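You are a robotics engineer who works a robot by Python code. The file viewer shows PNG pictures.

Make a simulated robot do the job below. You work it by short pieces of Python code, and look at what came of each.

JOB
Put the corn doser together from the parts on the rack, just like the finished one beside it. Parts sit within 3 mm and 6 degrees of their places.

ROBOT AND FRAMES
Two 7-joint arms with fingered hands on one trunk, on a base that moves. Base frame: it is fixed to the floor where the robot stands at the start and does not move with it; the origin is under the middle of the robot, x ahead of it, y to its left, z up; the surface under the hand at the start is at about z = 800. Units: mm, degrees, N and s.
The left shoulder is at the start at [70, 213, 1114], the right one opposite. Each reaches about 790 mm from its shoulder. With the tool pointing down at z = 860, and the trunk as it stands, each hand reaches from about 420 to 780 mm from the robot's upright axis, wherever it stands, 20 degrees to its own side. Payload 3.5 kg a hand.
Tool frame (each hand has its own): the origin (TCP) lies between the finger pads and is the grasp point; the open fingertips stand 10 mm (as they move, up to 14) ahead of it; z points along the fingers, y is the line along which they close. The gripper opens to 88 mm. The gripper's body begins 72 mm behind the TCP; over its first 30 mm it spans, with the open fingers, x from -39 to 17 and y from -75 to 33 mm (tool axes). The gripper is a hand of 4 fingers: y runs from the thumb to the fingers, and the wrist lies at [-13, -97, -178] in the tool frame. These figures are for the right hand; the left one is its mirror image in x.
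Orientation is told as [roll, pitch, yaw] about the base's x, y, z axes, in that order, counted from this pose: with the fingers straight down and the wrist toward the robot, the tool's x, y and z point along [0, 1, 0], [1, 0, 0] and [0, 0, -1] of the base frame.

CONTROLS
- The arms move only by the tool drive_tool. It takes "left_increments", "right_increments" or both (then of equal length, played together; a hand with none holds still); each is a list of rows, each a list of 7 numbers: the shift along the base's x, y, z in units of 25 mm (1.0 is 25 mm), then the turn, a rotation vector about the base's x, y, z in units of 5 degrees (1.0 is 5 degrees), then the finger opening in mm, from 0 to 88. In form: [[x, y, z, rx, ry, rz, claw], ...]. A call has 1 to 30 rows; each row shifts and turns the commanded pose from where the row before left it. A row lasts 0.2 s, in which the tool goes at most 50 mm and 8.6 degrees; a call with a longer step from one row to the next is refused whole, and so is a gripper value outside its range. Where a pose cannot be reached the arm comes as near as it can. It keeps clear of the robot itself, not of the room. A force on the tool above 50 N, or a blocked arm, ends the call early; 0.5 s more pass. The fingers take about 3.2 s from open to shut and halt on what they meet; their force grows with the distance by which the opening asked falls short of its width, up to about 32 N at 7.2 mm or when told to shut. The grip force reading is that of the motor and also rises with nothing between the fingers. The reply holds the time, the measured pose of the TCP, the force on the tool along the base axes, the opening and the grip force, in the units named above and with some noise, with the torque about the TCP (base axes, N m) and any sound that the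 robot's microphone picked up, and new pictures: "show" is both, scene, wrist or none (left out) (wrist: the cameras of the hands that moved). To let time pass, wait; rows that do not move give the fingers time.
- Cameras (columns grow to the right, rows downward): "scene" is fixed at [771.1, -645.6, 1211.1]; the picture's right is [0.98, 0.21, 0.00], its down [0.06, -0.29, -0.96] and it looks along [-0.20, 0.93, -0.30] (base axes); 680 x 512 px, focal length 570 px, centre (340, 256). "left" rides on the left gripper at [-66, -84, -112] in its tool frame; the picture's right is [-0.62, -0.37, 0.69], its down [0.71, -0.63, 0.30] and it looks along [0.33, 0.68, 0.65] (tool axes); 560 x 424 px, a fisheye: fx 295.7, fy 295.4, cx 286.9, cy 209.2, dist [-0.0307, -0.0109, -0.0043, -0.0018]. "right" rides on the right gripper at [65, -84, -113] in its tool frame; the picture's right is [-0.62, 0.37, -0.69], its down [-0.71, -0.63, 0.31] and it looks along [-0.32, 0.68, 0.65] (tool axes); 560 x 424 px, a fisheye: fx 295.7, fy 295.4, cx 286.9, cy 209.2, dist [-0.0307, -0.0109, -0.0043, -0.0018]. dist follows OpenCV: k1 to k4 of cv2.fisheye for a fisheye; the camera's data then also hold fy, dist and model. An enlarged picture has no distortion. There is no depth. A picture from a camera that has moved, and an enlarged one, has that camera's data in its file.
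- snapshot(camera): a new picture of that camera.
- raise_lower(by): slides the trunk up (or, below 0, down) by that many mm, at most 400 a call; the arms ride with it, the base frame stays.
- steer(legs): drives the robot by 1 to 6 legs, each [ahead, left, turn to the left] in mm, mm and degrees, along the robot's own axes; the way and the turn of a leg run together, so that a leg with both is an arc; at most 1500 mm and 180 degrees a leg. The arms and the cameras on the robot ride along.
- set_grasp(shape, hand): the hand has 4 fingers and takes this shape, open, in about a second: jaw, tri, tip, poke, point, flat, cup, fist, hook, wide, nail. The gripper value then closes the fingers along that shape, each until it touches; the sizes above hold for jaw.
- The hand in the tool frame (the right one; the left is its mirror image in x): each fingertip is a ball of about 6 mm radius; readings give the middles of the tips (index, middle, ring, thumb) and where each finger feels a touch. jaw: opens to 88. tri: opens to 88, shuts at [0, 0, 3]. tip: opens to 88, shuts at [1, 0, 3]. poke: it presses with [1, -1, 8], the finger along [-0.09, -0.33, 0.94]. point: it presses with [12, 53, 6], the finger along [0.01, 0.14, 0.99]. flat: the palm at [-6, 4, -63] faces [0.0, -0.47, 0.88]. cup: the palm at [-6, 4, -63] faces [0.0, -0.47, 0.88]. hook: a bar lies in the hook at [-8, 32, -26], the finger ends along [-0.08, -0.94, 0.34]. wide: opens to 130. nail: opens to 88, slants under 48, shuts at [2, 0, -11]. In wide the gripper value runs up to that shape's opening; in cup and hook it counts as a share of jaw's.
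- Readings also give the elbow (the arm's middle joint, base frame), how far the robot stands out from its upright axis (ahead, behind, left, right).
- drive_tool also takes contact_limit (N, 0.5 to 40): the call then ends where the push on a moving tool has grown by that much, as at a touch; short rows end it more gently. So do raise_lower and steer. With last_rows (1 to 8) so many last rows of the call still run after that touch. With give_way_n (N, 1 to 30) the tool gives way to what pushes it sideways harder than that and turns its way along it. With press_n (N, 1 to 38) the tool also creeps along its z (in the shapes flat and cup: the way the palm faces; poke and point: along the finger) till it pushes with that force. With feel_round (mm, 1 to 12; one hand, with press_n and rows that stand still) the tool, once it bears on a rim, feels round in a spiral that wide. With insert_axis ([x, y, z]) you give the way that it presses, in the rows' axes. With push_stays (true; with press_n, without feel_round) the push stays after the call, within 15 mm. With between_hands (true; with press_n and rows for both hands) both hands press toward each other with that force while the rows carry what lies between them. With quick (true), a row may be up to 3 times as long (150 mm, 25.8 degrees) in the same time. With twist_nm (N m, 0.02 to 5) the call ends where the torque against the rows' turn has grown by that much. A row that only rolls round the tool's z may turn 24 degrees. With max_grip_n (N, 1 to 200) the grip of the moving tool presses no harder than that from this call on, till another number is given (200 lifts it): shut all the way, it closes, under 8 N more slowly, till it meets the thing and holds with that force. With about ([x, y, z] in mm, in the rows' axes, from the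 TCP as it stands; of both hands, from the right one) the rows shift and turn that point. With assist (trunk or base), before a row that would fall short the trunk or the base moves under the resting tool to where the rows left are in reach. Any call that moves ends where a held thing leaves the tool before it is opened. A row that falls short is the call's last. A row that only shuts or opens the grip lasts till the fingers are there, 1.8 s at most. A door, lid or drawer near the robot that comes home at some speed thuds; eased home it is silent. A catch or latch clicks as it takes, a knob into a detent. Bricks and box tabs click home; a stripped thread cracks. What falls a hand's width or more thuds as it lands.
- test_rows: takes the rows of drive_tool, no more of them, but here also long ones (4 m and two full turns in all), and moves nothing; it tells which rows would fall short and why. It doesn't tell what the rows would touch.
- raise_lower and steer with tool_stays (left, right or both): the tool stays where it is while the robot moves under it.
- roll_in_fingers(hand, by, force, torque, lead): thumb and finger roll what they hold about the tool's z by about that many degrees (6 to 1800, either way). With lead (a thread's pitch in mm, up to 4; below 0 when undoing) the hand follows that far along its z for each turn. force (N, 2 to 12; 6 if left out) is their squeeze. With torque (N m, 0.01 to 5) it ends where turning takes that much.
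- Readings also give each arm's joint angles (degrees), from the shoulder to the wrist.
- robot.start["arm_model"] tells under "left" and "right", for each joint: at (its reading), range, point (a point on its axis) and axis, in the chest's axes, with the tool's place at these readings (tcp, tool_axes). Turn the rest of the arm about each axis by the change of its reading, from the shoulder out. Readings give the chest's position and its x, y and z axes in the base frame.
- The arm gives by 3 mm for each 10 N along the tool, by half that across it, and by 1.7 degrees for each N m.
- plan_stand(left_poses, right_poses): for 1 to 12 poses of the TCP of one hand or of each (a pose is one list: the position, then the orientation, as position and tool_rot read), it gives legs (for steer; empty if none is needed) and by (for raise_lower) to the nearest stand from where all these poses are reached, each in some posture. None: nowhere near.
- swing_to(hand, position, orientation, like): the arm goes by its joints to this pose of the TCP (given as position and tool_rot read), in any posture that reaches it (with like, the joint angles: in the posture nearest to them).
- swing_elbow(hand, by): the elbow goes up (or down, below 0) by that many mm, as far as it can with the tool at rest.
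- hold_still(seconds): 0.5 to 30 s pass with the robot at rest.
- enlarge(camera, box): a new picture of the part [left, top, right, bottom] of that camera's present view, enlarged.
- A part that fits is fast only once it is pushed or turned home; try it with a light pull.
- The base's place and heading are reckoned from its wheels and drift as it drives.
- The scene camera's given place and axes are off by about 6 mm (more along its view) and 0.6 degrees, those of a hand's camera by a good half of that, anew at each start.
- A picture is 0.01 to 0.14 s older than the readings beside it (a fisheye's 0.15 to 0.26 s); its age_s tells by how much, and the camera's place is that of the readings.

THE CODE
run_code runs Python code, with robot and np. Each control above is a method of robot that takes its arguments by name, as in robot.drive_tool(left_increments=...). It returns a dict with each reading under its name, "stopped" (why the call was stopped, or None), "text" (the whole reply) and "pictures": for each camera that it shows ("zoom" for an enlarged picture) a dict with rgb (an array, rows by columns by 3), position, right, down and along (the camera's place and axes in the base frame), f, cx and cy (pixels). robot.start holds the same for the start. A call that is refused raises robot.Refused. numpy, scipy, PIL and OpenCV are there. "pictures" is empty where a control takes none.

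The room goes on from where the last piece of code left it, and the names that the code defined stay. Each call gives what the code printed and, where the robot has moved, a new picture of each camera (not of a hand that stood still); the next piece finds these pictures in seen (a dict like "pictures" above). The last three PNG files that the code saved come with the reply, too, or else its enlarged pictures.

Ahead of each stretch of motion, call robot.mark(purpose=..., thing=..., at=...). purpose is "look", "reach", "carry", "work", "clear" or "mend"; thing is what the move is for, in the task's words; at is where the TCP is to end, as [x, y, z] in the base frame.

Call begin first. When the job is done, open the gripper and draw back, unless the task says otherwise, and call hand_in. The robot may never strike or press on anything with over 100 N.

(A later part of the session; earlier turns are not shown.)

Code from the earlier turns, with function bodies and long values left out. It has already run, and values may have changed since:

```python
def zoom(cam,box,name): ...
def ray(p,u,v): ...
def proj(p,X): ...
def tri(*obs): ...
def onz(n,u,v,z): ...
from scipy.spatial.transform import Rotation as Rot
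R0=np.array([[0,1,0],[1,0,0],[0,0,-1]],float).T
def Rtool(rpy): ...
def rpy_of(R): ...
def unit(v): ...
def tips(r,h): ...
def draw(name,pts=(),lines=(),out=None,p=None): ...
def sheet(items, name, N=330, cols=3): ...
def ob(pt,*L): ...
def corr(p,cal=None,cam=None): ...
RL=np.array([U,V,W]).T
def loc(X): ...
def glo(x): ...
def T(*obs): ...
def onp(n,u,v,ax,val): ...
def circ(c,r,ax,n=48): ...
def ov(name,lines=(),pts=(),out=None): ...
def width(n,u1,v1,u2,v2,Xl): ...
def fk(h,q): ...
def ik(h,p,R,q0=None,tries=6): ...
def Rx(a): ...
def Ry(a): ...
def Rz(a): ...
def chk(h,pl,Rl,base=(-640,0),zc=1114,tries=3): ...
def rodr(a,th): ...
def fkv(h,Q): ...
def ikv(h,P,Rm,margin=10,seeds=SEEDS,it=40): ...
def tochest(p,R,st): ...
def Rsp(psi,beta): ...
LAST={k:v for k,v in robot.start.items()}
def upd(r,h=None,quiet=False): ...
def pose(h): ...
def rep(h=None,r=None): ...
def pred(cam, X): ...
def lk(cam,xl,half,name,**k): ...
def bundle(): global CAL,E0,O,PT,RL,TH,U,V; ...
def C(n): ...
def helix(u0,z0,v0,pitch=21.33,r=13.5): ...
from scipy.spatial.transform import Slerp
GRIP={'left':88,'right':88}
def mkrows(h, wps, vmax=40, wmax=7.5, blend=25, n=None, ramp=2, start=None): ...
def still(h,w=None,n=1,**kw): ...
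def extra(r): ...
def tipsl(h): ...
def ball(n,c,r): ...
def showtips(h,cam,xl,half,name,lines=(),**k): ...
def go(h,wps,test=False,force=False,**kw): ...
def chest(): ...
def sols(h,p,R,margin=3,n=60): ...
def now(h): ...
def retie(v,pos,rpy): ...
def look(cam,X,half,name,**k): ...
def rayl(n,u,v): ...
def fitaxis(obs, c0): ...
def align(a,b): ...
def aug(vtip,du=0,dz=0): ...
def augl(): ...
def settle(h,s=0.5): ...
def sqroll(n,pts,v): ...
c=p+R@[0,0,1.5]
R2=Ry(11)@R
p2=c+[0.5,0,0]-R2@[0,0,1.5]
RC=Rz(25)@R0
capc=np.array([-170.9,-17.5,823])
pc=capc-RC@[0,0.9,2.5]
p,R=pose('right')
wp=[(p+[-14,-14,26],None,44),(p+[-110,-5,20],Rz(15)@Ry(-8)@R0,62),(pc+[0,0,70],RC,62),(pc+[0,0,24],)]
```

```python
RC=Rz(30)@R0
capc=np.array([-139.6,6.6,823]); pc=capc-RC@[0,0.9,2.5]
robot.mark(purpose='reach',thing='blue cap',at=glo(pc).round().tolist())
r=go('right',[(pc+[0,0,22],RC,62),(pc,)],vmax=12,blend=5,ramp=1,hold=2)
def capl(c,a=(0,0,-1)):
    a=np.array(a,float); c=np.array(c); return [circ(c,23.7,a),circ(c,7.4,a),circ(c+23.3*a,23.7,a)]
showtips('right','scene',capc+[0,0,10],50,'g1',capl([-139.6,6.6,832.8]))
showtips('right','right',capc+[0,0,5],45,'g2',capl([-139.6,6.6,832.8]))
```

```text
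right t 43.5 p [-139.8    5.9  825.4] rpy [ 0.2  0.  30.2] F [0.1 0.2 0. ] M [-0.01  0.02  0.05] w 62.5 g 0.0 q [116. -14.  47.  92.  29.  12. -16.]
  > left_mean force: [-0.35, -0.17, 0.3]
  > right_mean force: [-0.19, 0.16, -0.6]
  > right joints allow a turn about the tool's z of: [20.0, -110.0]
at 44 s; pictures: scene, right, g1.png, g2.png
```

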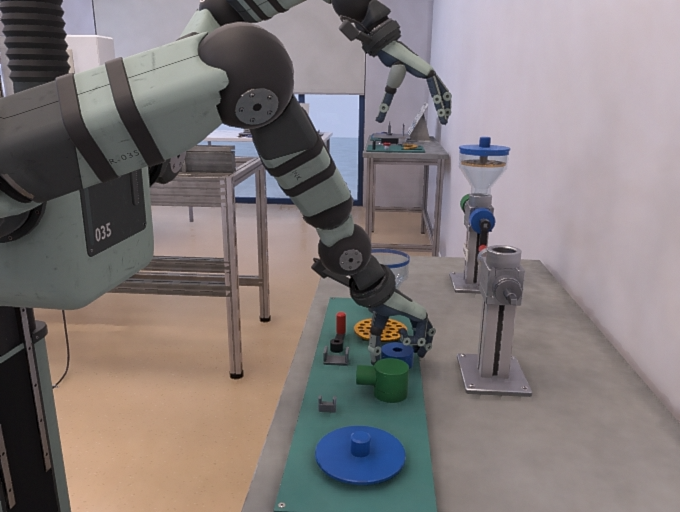

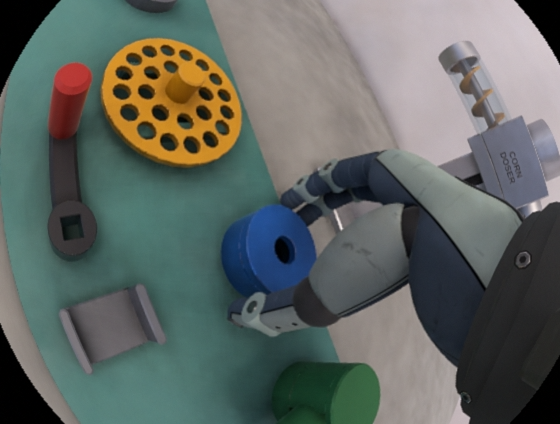

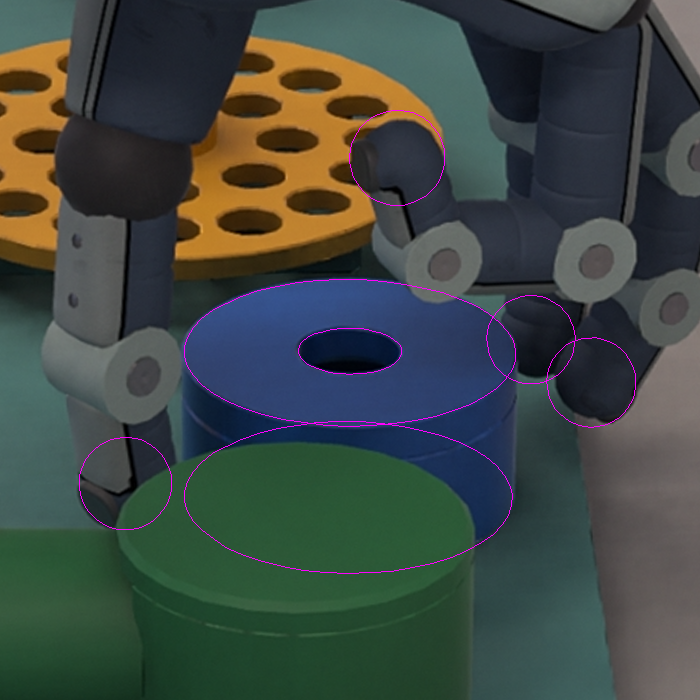

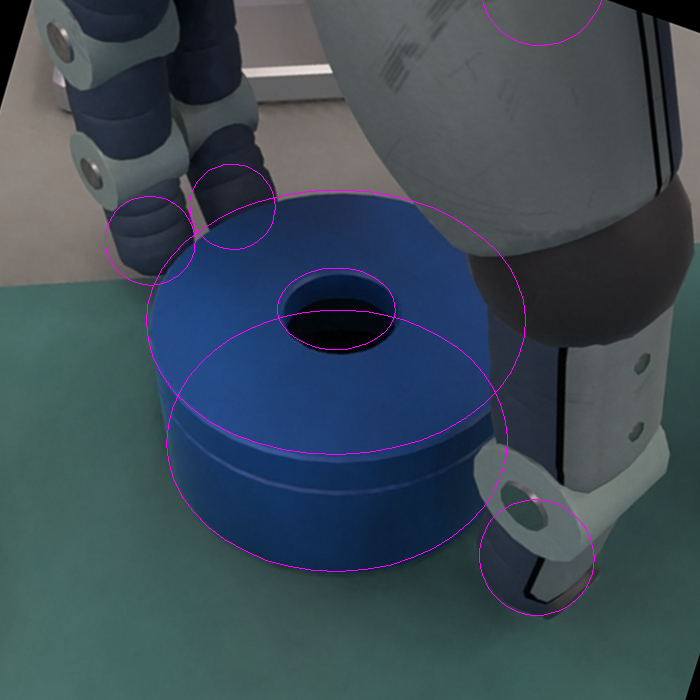

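```python
r=still('right',35,n=2,max_grip_n=30)
print(LAST['right_fingertips'])
def slerp(Ra,Rb,t): return Slerp([0,1],Rot.from_matrix([Ra,Rb]))(t).as_matrix()
RF=Ry(10)@Rx(90)@R0
p,R=pose('right')
c_t=np.array([0,0.7,-7.2])
def capto(v,du=0,dz=0): return np.array([du,v,950.4+dz])-RF@c_t
wp=[(p+[0,0,25],),([-135,-20,895],slerp(R,RF,0.25)),([-90,-115,945],slerp(R,RF,0.75)),([-5,-128,950.4],RF),(capto(-104),)]
if go('right',wp+[(capto(-52),)],test=True):
    robot.mark(purpose='carry',thing='blue cap',at=glo(capto(-54)).round().tolist())
    go('right',wp,vmax=30,wmax=7,blend=18,hold=4)
    print(LAST['right_fingertips'])
    p,R=pose('right')
    ref=[circ([0,-44.4,950.6],17.5,1),circ([0,-30,950.6],17.5,1)]
    L=capl(p+R@c_t,R[:,2])+ref
    showtips('right','scene',[0,-80,950],45,'g1',L)
    showtips('right','right',[0,-70,950],50,'g2',L)
    showtips('right','left',[0,-70,950],50,'g3',L)
```

```text
right t 45.0 p [-139.9    5.8  825.3] rpy [ 0.2  0.  30.2] F [0.7 0.9 0.2] M [0. 0. 0.] w 35.0 g 6.4 q [116. -14.  47.  92.  29.  12. -16.]
  > left_mean force: [-0.16, -0.01, 0.0]
  > right_mean force: [-0.05, 0.0, 0.01]
  > right_touch: [[7.3, 22.8, 2.7], [-7.1, 22.7, 3.0], -, [-0.7, -22.9, 3.0]]
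  > right joints allow a turn about the tool's z of: [20.0, -110.0]
[[9.2, 25.5, 3.0], [-7.5, 27.1, 3.1], [-20.4, -6.3, -51.3], [0.6, -25.7, 3.0]]
18 every row is in reach
right t 49.9 p [  2.3 -96.5 950.8] rpy [90.1 10.3  0.2] F [-0.2 -0.3 -0.6] M [-0.02  0.03  0.03] w 38.0 g 14.4 q [ 84.  28.  63.  76. -24.  -8.   9.]
  > left_mean force: [0.03, -0.1, 0.23]
  > right_mean force: [0.03, 0.15, -0.31]
  > right_touch: [[7.2, 21.7, 3.4], [-6.4, 23.1, 3.7], -, [-1.4, -24.2, 1.7]]
  > right joints allow a turn about the tool's z of: [90.0, -50.0]
[[7.4, 24.3, 3.2], [-6.9, 25.3, 2.6], [-21.2, -4.0, -54.2], [-1.0, -27.6, 2.1]]
at 50 s; pictures: scene, right, g1.png, g2.png, g3.png
```

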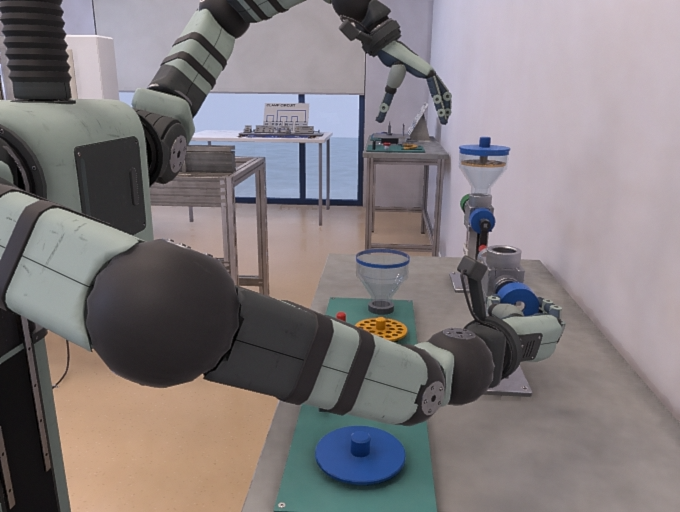

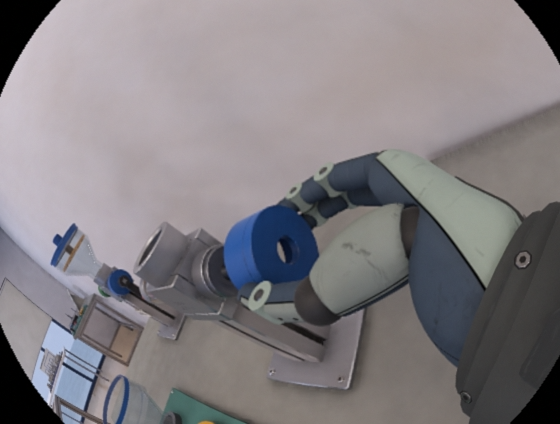

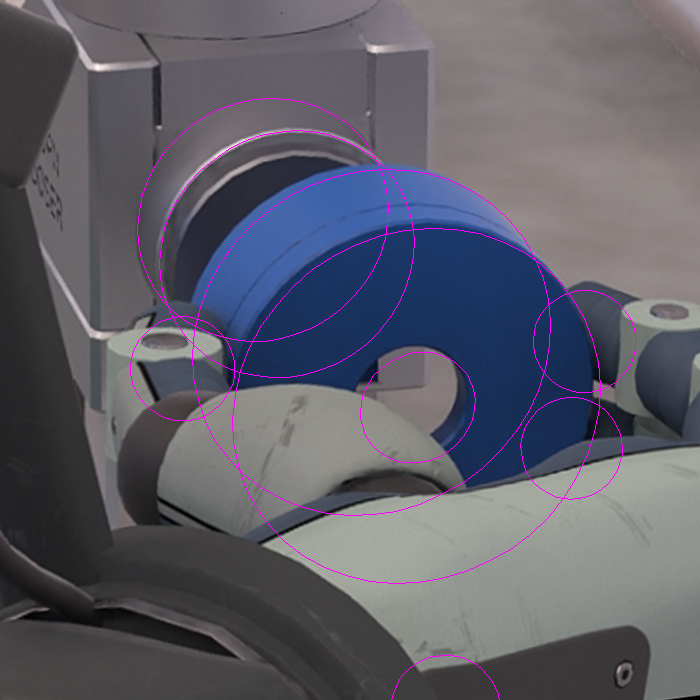

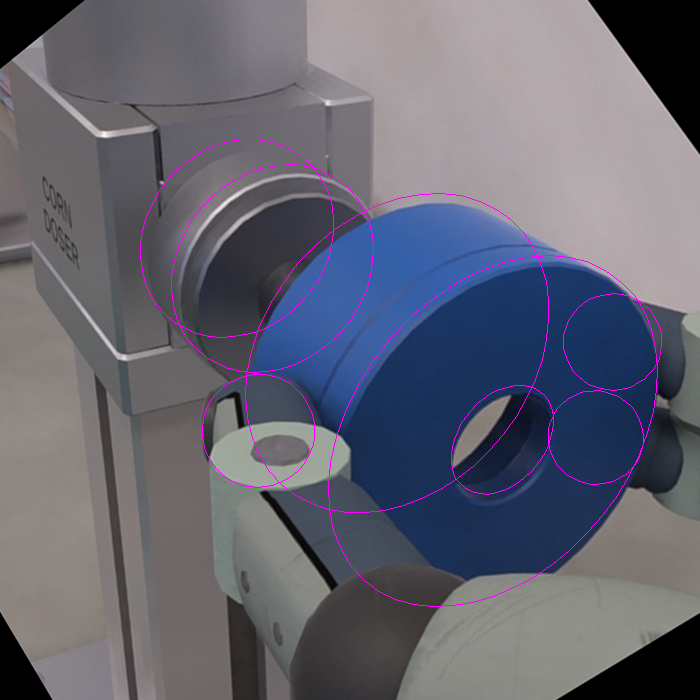

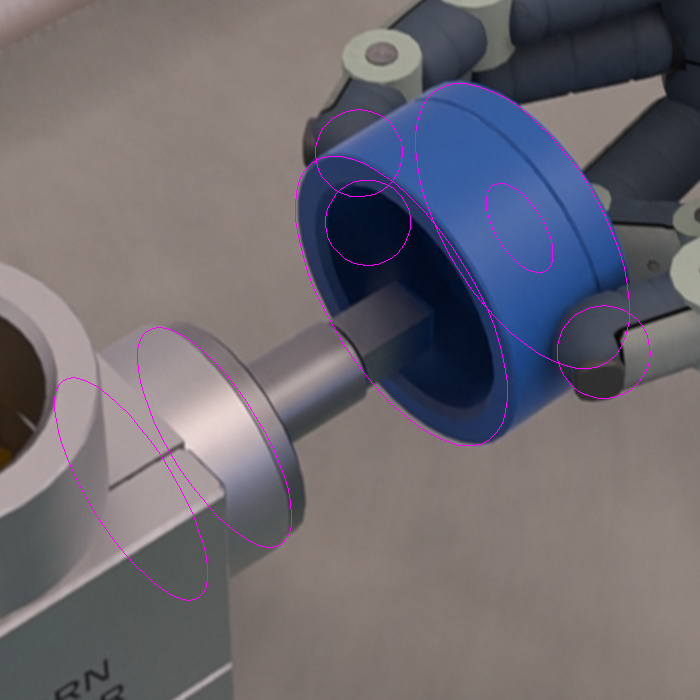

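```python
p,R=pose('right')
d=np.array([-2.2,0,-1.0])
r=go('right',[(p+d+[0,8,0],),(p+d+[0,54,0],)],vmax=4,blend=2,ramp=1,contact_limit=6)
settle('right')
p,R=pose('right'); L=capl(p+R@c_t,R[:,2])+ref
showtips('right','scene',[0,-50,950],40,'g1',L)
lk('right',[0,-45,950],40,'g2')
showtips('right','left',[0,-45,950],40,'g3',L)
```

```text
right t 53.6 p [  0.1 -48.2 950.4] rpy [90.1 10.3 -0.3] F [ 1.7 -2.4 -0.1] M [ 0.04 -0.02 -0.02] w 38.3 g 14.0 q [ 84.  22.  64.  75. -23.  -2.  10.]
STOPPED stopped in row 15 (right hand): the force on the tool changed by as much as was asked; the commanded pose now lies on the row's line, as far along as the tool got
  > right_touch: [[5.6, 21.4, 3.8], [-6.5, 22.7, 3.1], -, [-0.7, -23.6, 1.9]]
  > right joints allow a turn about the tool's z of: [90.0, -50.0]
  > heard: snap
  > stopped in row 15 (right hand): the force on the tool changed by as much as was asked; the commanded pose now lies on the row's line, as far along as the tool got
right t 54.2 p [  0.1 -48.2 950.3] rpy [90.  10.2 -0.4] F [ 2.3 -1.5  1. ] M [ 0.   -0.05 -0.02] w 38.3 g 14.1 q [ 84.  22.  64.  75. -23.  -2.  10.]
  > left_mean force: [0.07, 0.08, 0.12]
  > right_mean force: [1.65, -1.34, 1.39]
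  > right_touch: [[6.3, 22.0, 2.5], [-6.1, 23.4, 2.9], -, [-1.4, -22.8, 2.2]]
at 54 s; pictures: scene, right, g1.png, g2.png, g3.png
```

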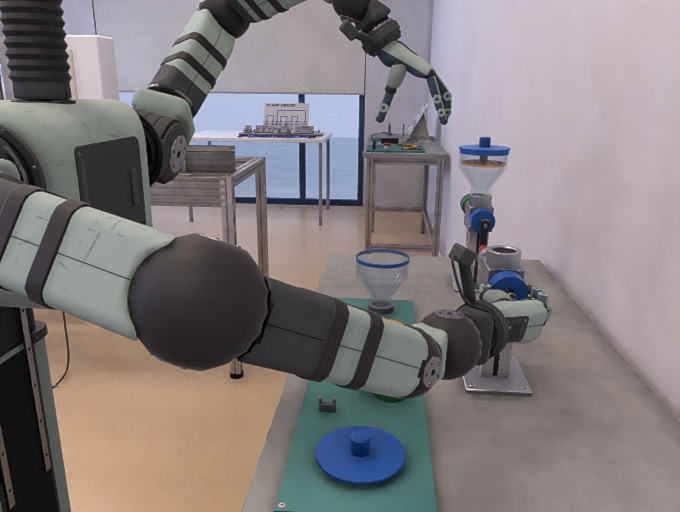

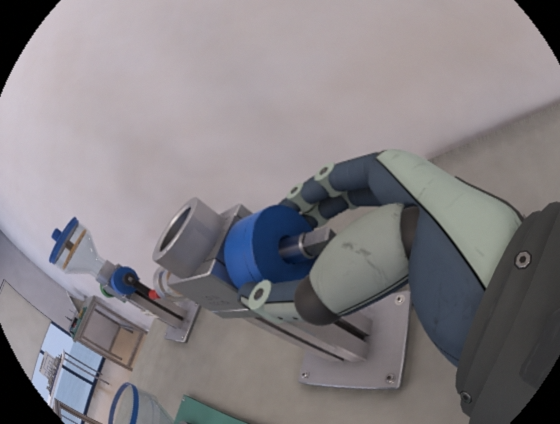

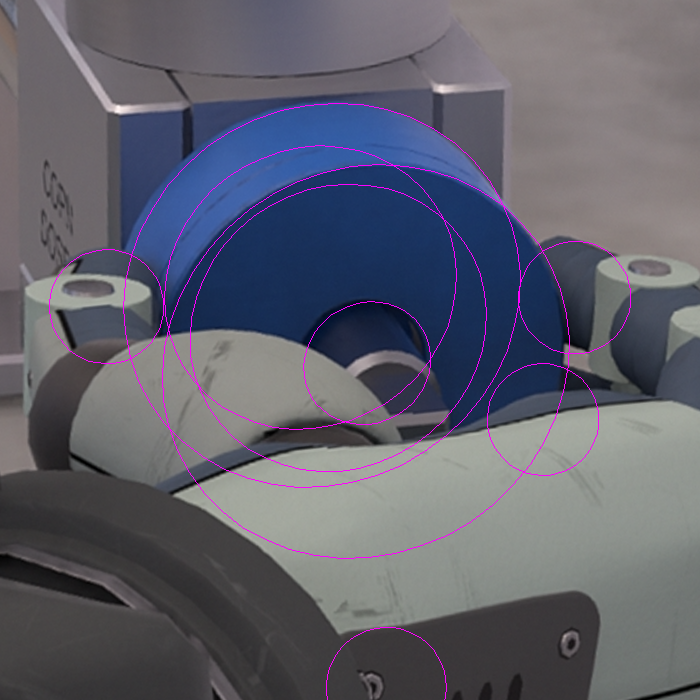

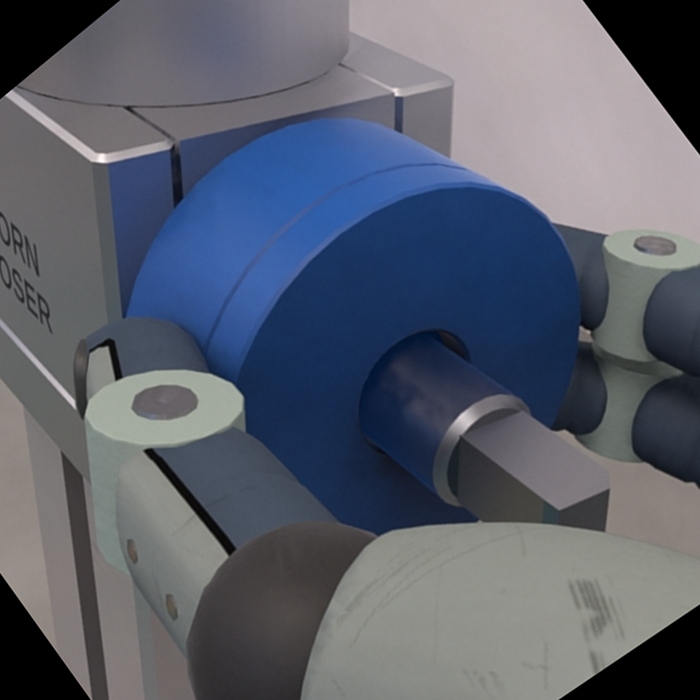

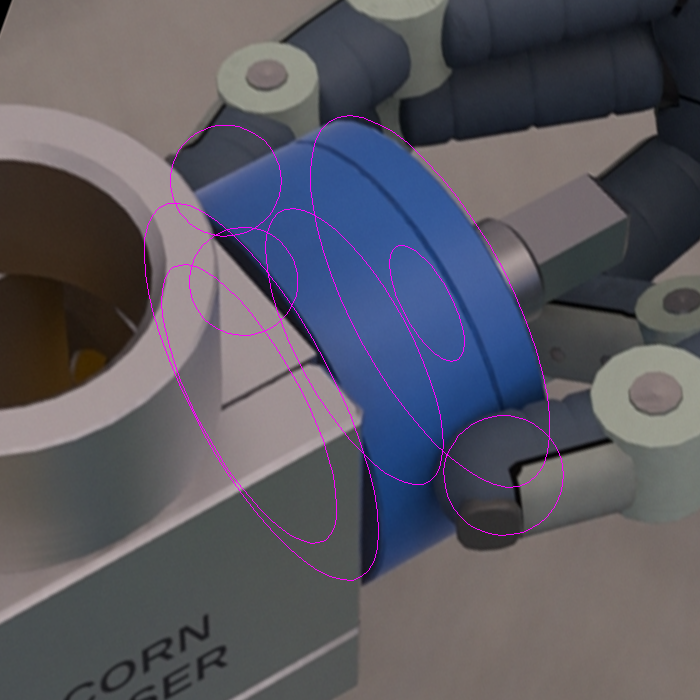

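```python
robot.mark(purpose='work',thing='blue cap',at=glo([0,-48,950]).round().tolist())
def nudge(h,d,n=2,hold=2,**kw):
    d=np.array(d,float)@RL.T/25/n
    rows=[list(d)+[0,0,0,GRIP[h]]]*n+[[0]*6+[GRIP[h]]]*hold
    r=robot.drive_tool(**{h+'_increments':rows},**kw); upd(r,h); extra(r); return r
r=still('right',n=3,press_n=10)
r=nudge('right',[0,-5,0],n=4,hold=3)
lk('left',[0,-45,950],40,'g3')
```

```text
right t 55.0 p [ -0.8 -46.7 951. ] rpy [90.1 10.2 -0.4] F [ 0.8 -7.7  2. ] M [-0.01  0.01 -0.02] w 38.4 g 14.3 q [ 84.  21.  64.  75. -23.  -2.  10.]
  > left_mean force: [0.06, -0.02, -0.23]
  > right_mean force: [1.55, -5.73, 1.97]
  > right_touch: [[5.9, 21.9, 2.6], [-6.9, 22.9, 2.6], -, [-1.5, -22.9, 1.9]]
  > right joints allow a turn about the tool's z of: [90.0, -50.0]
right t 56.5 p [ -0.8 -47.2 951.1] rpy [90.1 10.3 -0.3] F [ 2.1 -2.9  1.8] M [-0.01 -0.01 -0.07] w 38.4 g 15.2 q [ 84.  22.  64.  75. -23.  -2.  10.]
  > left_mean force: [0.01, -0.13, -0.14]
  > right_mean force: [1.79, -2.6, 2.24]
  > right_touch: [[5.9, 21.6, 3.3], [-6.7, 23.4, 2.6], -, [-1.7, -23.1, 2.3]]
  > right joints allow a turn about the tool's z of: [90.0, -50.0]
at 57 s; pictures: scene, g3.png
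```

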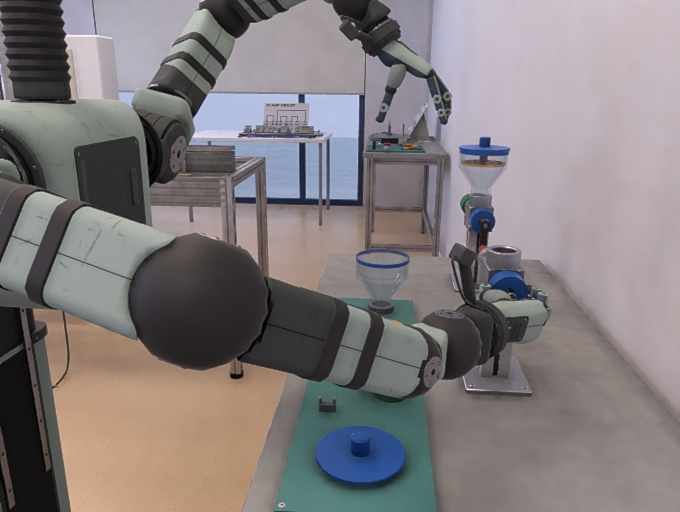

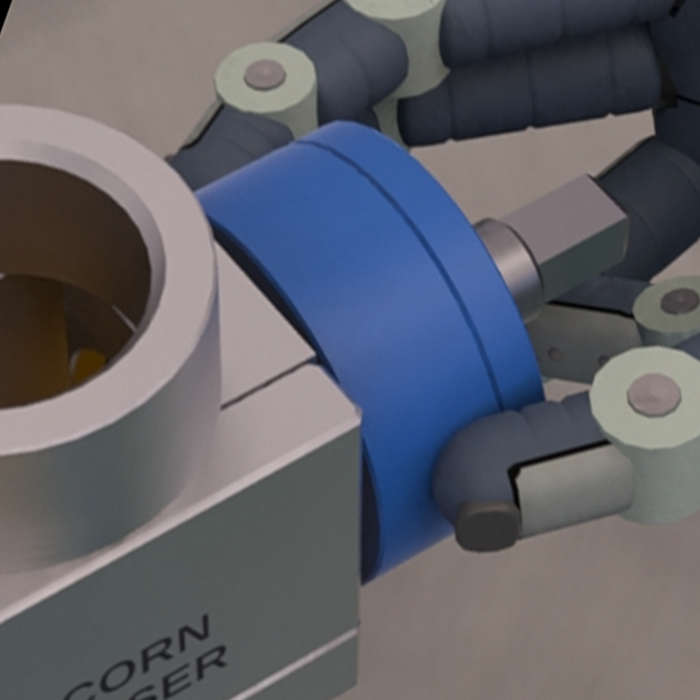

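```python
r=nudge('right',[0,-3.5,0],n=4,hold=3,contact_limit=7)
lk('left',[0,-45,950],40,'g3')
```

```text
right t 58.1 p [ -1.  -48.2 951.5] rpy [90.1 10.3 -0.3] F [3.3 0.6 2.4] M [-0.01  0.03 -0.01] w 38.3 g 14.2 q [ 84.  22.  64.  75. -23.  -2.  10.]
  > left_mean force: [0.2, 0.08, 0.18]
  > right_mean force: [3.67, 0.39, 2.01]
  > right_touch: [[6.2, 22.9, 3.2], [-7.1, 22.6, 3.2], -, [-1.2, -23.7, 1.6]]
  > right joints allow a turn about the tool's z of: [90.0, -50.0]
at 58 s; pictures: scene, g3.png
```

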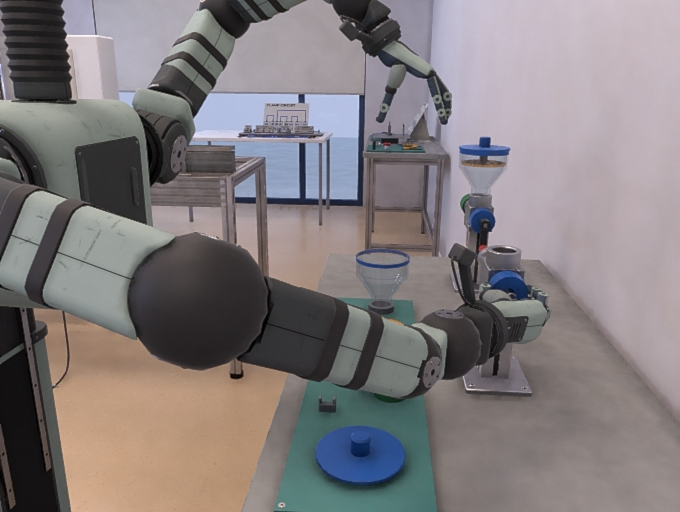

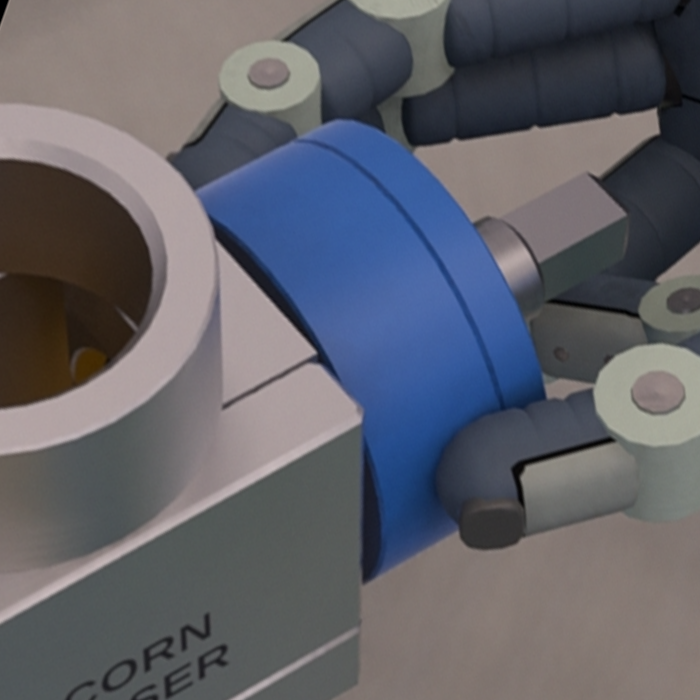

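```python
r=nudge('right',[1,-4,0.5],n=3,hold=3,contact_limit=5)
lk('left',[0,-45,950],40,'g3')
```

```text
right t 59.5 p [ -1.2 -48.5 951.7] rpy [90.  10.4 -0.2] F [3.3 0.6 0.9] M [-0.02  0.    0.  ] w 38.4 g 14.9 q [ 84.  22.  64.  75. -23.  -2.  10.]
STOPPED stopped in row 4 (right hand): the force on the tool changed by as much as was asked; the commanded pose now lies on the row's line, as far along as the tool got
  > right_touch: [[5.8, 22.7, 2.7], [-6.8, 22.6, 3.9], -, [-1.1, -22.6, 2.2]]
  > right joints allow a turn about the tool's z of: [90.0, -50.0]
  > stopped in row 4 (right hand): the force on the tool changed by as much as was asked; the commanded pose now lies on the row's line, as far along as the tool got
at 59 s; pictures: scene, g3.png
```

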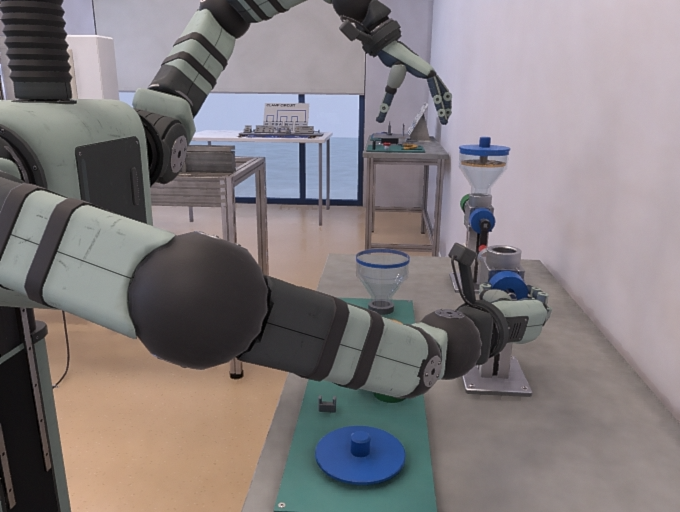

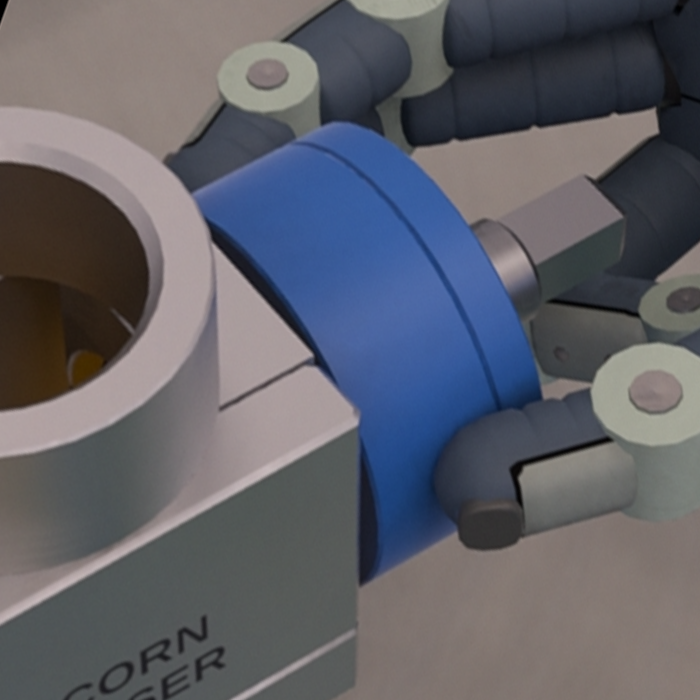

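```python
lk('scene',[-232,60,825],32,'g1'); lk('left',[-230,50,820],55,'g3')
print('cradle',T(('a_r',136,198),('a_l',122,468)),T(('a_r',202,215),('a_l',173,425)))
def Rcr(psi,lean): return Rz(psi-3.6)@R0@Ry(-lean)
print(Rcr(150,12)[:,2])
p,R=pose('right')
for psi in [145,155,165,175]:
    for lean in [0,8,14]:
        Rk=Rcr(psi,lean); pk=np.array([-233,43.2,822])
        wp=[(p+[-3,-55,5],None,60),([-90,-105,975],slerp(R,Rk,0.3),45),(pk+[0,-10,90],Rk,30),(pk,)]
        print(psi,lean,end=' '); go('right',wp,test=True)
```

```text
cradle (array([-214. ,   14.5,  828.2]), [0.1, 0.1]) (array([-213. ,   -7.1,  826.1]), [0.4, 0.4])
[ 0.115  0.173 -0.978]
145 0 28 every row is in reach
145 8 28 every row is in reach
145 14 28 every row is in reach
155 0 28 every row is in reach
155 8 29 every row is in reach
155 14 29 every row is in reach
165 0 29 right hand would fall short: row 16, 17, 18, 19, 20, 21, 22, 23, 24, 25, 26, 27, 28, 29 (row 16: the arm would meet the robot's body; short by 13.0 mm and 7.0 degrees; the last pose is in reach with the trunk moved by -200.0 mm; with assist the robot looks for a place from which the rows are in reach)
165 8 30 every row is in reach
165 14 30 every row is in reach
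175 0 30 right hand would fall short: row 21, 22, 23, 24, 25, 26, 27 (row 21: the arm would meet the robot's body; short by 12.0 mm and 7.0 degrees; no clear posture reaches the last pose from here; it does with the base 71.0 mm ahead and 71.0 to the left; it does with the tool turned by [15.0, 0.0, 0.0] degrees about the base axes; with assist the robot looks for a place from which the rows are in reach)
175 8 30 right hand would fall short: row 24, 25, 26, 27, 29, 30 (row 24: the arm would meet the robot's body; short by 11.0 mm and 6.0 degrees; the last pose is in reach with the trunk moved by -100.0 mm; with assist the robot looks for a place from which the rows are in reach)
175 14 30 every row is in reach
at 59 s; pictures: scene, g1.png, g3.png
```

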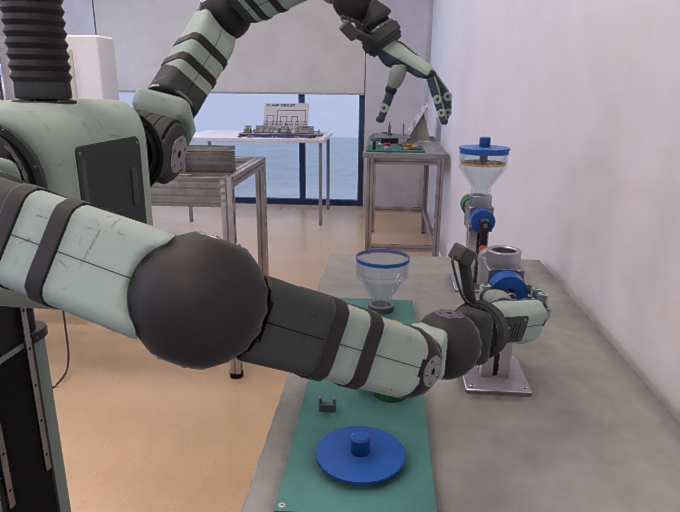

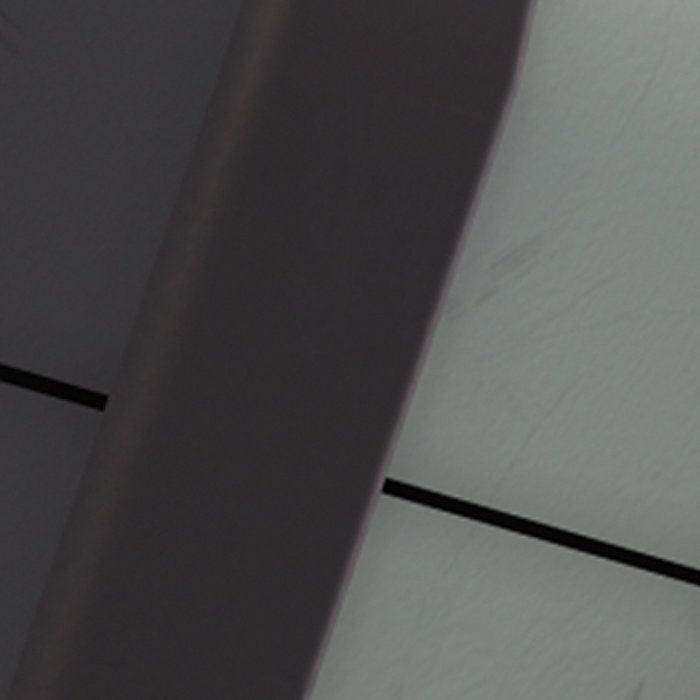

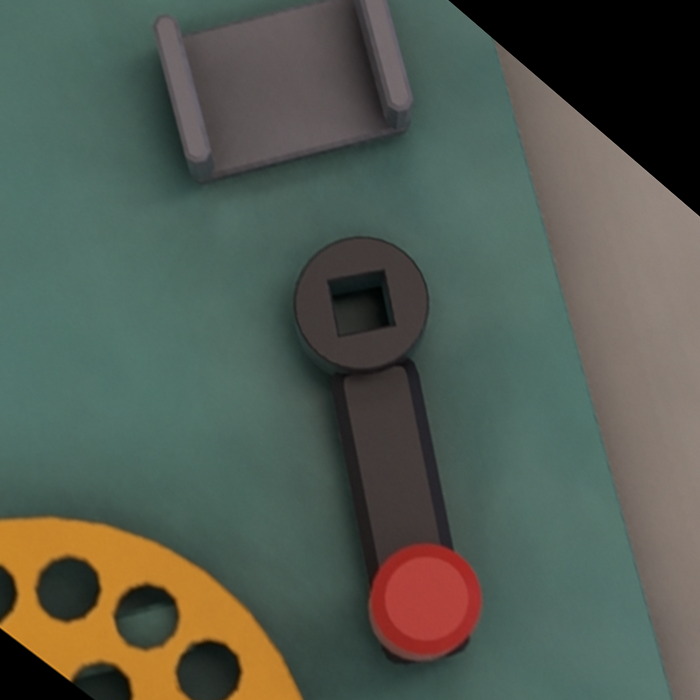

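```python
HS=np.array([[7,20,3,7],[-7,20,3,7],[0,-20,2,8],[0,42,-30,14],[-21,20,-28,9],[-8,20,-75,25],[0,-42,-45,14],[0,-40,-75,18],[-10,-20,-100,32],[-12,-60,-130,38],[-13,-97,-178,45],[65,-84,-113,22],[55,-95,-130,22]],float)
def dbox(P,lo,hi): return np.linalg.norm(np.maximum(0,np.maximum(np.array(lo)-P,P-np.array(hi))),axis=-1)
def dcyl(P,c,r,z0,z1): return np.hypot(np.maximum(0,np.linalg.norm(P[...,:2]-c,axis=-1)-r),np.maximum(0,np.maximum(z0-P[...,2],P[...,2]-z1)))
OB={'table':lambda P:dbox(P,[-302,-400,700],[210,590,809.5]),'column':lambda P:dbox(P,[-23,-30,800],[23,30,994]),'barrel':lambda P:dbox(P,[-20,-55,930],[20,100,970]),'shaft':lambda P:dbox(P,[-5,-83,945],[5,-50,955]),
 'hopper':lambda P:dcyl(P,[-165.5,215.2],48.5,800,912),'spout':lambda P:dbox(P,[-196,-104,800],[-127,-58,851]),'lid':lambda P:dcyl(P,[-184.6,-223.6],11,800,840),'sieve':lambda P:dcyl(P,[-165.3,105.3],8,800,839),
 'model':lambda P:np.minimum(dbox(P,[5,280,800],[55,530,995]),dcyl(P,[30,400.4],51,1010,1111)),'wall':lambda P:dbox(P,[215,-900,0],[300,900,2000])}
def clear(h,wps,extra=(),start=None,**k):
    rows=np.array(mkrows(h,wps,start=start,**k)); p,R=start or pose(h); S=HS.copy()
    if h=='left': S[:,0]*=-1
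    if len(extra): S=np.vstack([S,extra])
    P=[]
    for r in rows:
        p=p+r[:3]*25@RL; R=Rot.from_rotvec(np.radians(r[3:6]*5)@RL).as_matrix()@R; P.append(p+S[:,:3]@R.T)
    P=np.array(P); out={}
    for n,f in OB.items():
        d=f(P)-S[:,3]; i=np.unravel_index(d.argmin(),d.shape)
        if d.min()<60: out[n]=(int(d.min()),int(i[0]),int(i[1]))
    print(len(rows),'clearance (mm,row,sphere)',out); return out
print(onp('g3',361,303,2,824.2),onp('g3',426,599,2,851.6),[onp('g3',u,v,2,824.2) for u,v in [(328,280),(385,269),(396,326),(338,337)]])
RK=Rcr(162,8); hubc=np.array([-233.1,43.2,819.3]); pk=hubc-RK@[0,1.2,2.8]
p,R=pose('right'); GRIP['right']=58
wp=[(p+[-3,-60,5],None,58),([-110,-115,965],slerp(R,RK,0.3),45),(pk+[-5,-15,75],RK,32),(pk+[0,0,22],)]
o=clear('right',wp,wmax=8.5,blend=30)
if go('right',wp,test=True,wmax=8.5,blend=30) and all(v[0]>10 or v[1]<3 for v in o.values()):
    robot.mark(purpose='clear',thing='blue cap',at=glo(wp[0][0]).round().tolist())
    still('right',58)
    robot.mark(purpose='reach',thing='crank',at=glo(pk).round().tolist())
    go('right',wp,wmax=8.5,blend=30,hold=3)
    L=[circ([-233.1,43.2,824.2],10.5,2),circ([-230,91.3,851],8,2)]
    showtips('right','scene',[-233,50,840],45,'g1',L)
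    showtips('right','right',[-233,50,835],45,'g2',L)
    lk('scene',[0,-70,950],28,'g3')
else: GRIP['right']=35
```

```text
[-231.9   43.3  824.2] [-229.    91.4  851.6] [array([-227.9,   38.5,  824.2]), array([-236.9,   39. ,  824.2]), array([-236.3,   48.1,  824.2]), array([-227.1,   47.5,  824.2])]
26 clearance (mm,row,sphere) {'table': (23, 25, 0), 'column': (21, 0, 2), 'barrel': (-3, 0, 1), 'shaft': (3, 1, 1), 'spout': (54, 17, 2)}
26 every row is in reach
right t 61.7 p [ -2.1 -48.5 950.9] rpy [89.9 10.3 -0.1] F [ 0.3 -0.8  0.1] M [ 0.01 -0.02 -0.02] w 58.5 g 0.0 q [ 84.  22.  64.  75. -23.  -2.  10.]
  > left_mean force: [0.15, -0.12, -0.01]
  > right_mean force: [0.98, 0.36, 0.14]
  > right joints allow a turn about the tool's z of: [90.0, -50.0]
right t 68.9 p [-231.5   42.2  846.3] rpy [ -7.9  -0.1 158.4] F [ 0.4  0.6 -0.1] M [-0.03 -0.02 -0.04] w 31.5 g 0.0 q [ 109.  -20.   41.   66.   -2.  -62. -125.]
  > left_mean force: [0.05, -0.15, -0.07]
  > right_mean force: [0.45, -0.21, -0.02]
  > right joints allow a turn about the tool's z of: [160.0, 0.0]
at 69 s; pictures: scene, right, g1.png, g2.png, g3.png
```

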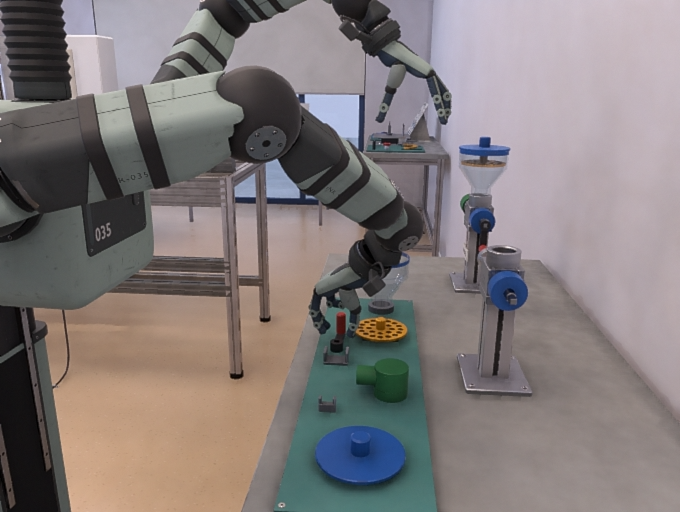

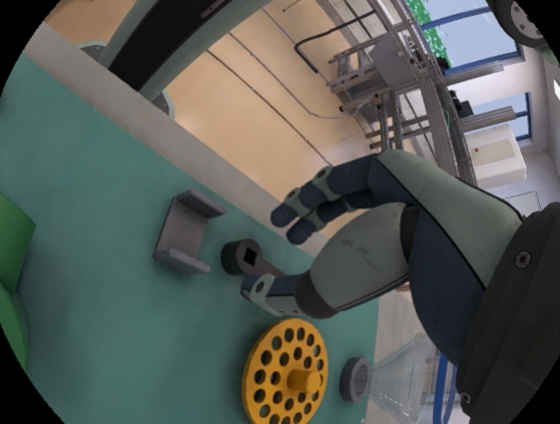

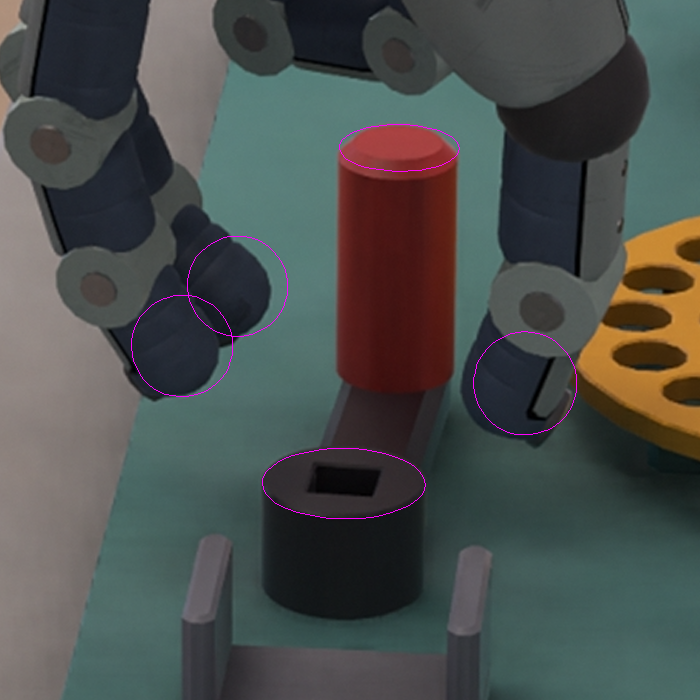

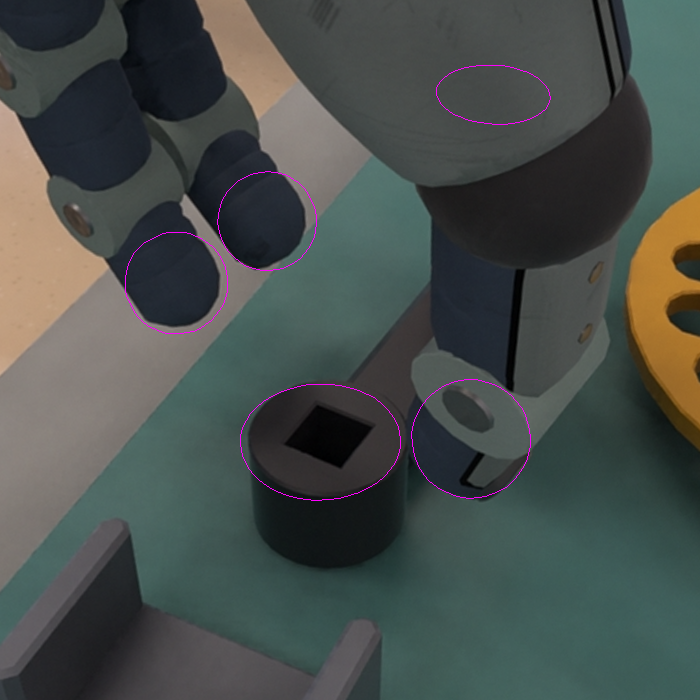

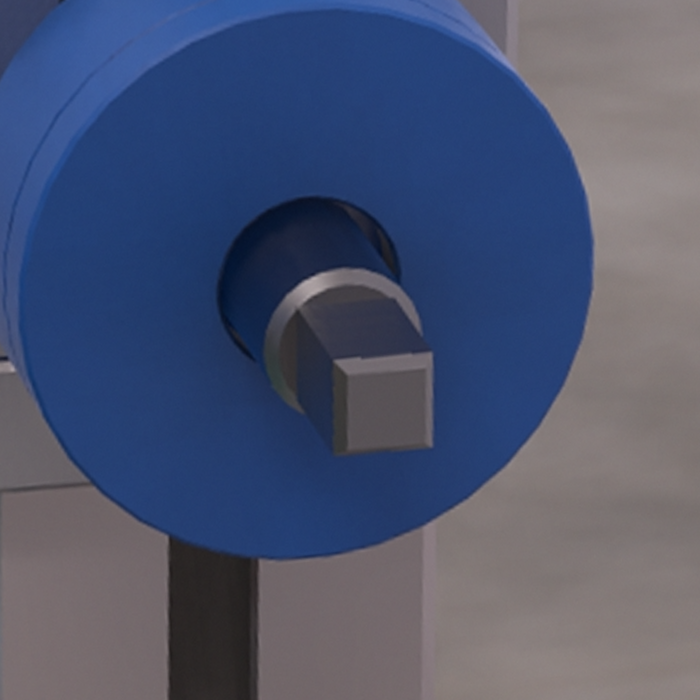

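```python
sqroll('g3',[(346,375),(426,368),(426,444),(347,450)],-82.5)
print('cap face',onp('g3',308,282,1,-55.4))
p,R=pose('right')
r=go('right',[(pk+[1.1,0,14],RK),(pk+[1.1,0,0],)],vmax=5,blend=2,ramp=0,contact_limit=3)
if not r['stopped']:
    r=still('right',0,n=3,max_grip_n=30)
    print(LAST['right_fingertips'],tipsl('right'))
showtips('right','scene',[-233,50,830],40,'g1',L)
showtips('right','right',[-233,45,825],30,'g2',L)
```

```text
centre [ -0.  949.5] roll about +v [-0.7 -0.6  0.1 -1.2] -0.6 sides [6.5 6.4 6.4 6.3]
cap face [ -0.  -55.4 950.6]
right t 71.0 p [-232.    42.2  821.5] rpy [ -7.9  -0.2 158.4] F [-0.6  1.7  2.3] M [ 0.03  0.07 -0.02] w 31.6 g 0.0 q [ 105.  -21.   39.   64.   -3.  -61. -126.]
  > right_touch: [[10.6, 23.2, 10.2], -, -, -]
  > right joints allow a turn about the tool's z of: [160.0, 0.0]
right t 73.1 p [-231.5   41.   820.5] rpy [ -7.9   0.1 158.3] F [-0.4 -0.2  1.1] M [-0.03  0.01  0.02] w 12.4 g 21.0 q [ 106.  -21.   39.   64.   -3.  -61. -126.]
  > left_mean force: [0.07, -0.21, 0.0]
  > right_mean force: [-0.42, 0.33, 2.69]
  > right_touch: [[-0.9, 9.6, 2.9], [-5.6, 12.0, 3.1], -, [-1.9, -10.4, 2.3]]
  > right joints allow a turn about the tool's z of: [160.0, 0.0]
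[[2.4, 10.8, 2.4], [-6.9, 13.4, 1.9], [-21.0, -6.2, -52.7], [0.7, -12.5, 2.1]] [[-242.281   43.119  817.774]
 [-241.317   52.577  819.543]
 [-220.808   51.365  875.597]
 [-220.028   36.026  818.346]]
at 73 s; pictures: scene, right, g1.png, g2.png
```

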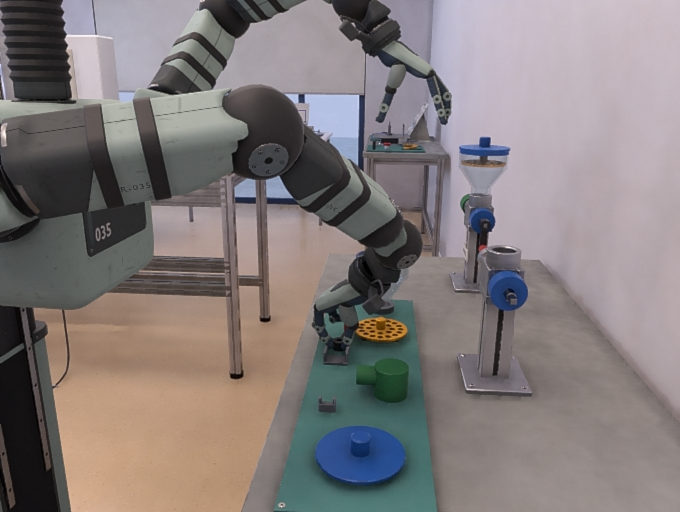

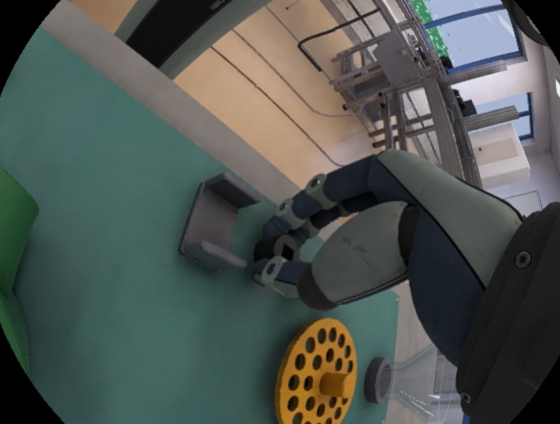

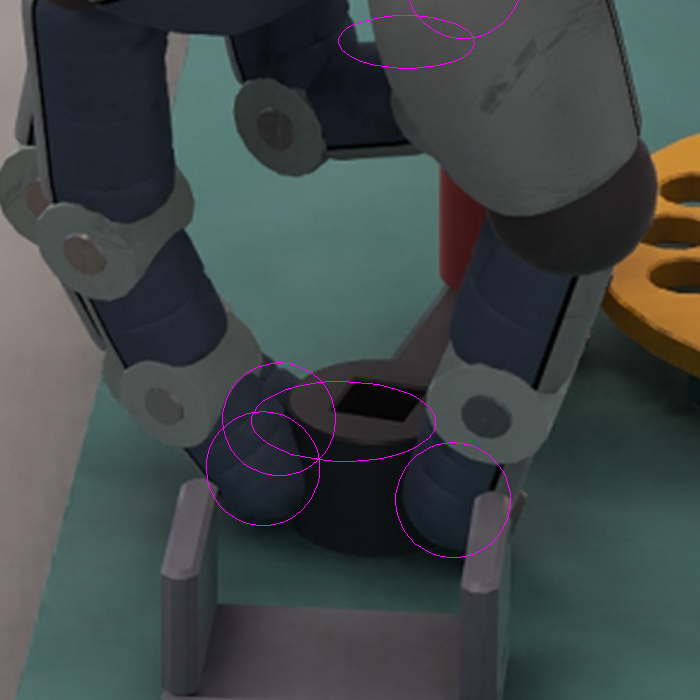

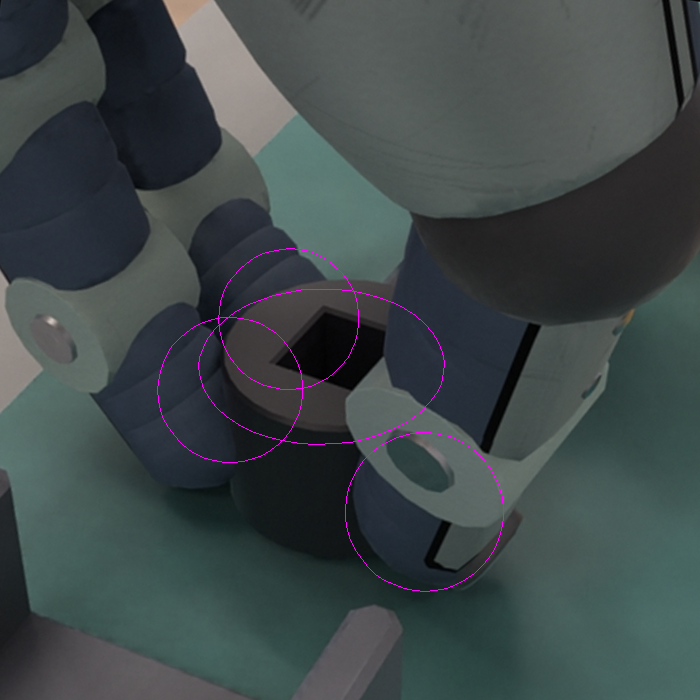

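```python
lk('left',[-228,60,825],50,'g3')
hc=T(('g1',381,399),('g2',340,352)); print(hc,onp('g1',381,399,2,824.2),onp('g2',340,352,2,824.2))
print([onp('g1',u,v,2,824.2) for u,v in [(330,410),(355,377),(410,423)]],[onp('g2',u,v,2,824.2) for u,v in [(268,366),(324,307),(350,389),(383,322)]])
p,R=pose('right'); print(R.T@(hc[0]-p))
```

```text
(array([-228.8,   38.6,  829.7]), [0.4, 0.4]) [-229.4   49.5  824.2] [-232.4   45.2  824.2]
[array([-234.9,   46. ,  824.2]), array([-232.8,   55. ,  824.2]), array([-225.6,   43.5,  824.2])] [array([-237. ,   40.7,  824.2]), array([-236.5,   50.3,  824.2]), array([-229.4,   41.1,  824.2]), array([-230.8,   50.6,  824.2])]
[-0.017 -3.418 -9.28 ]
at 73 s; pictures: g3.png
```

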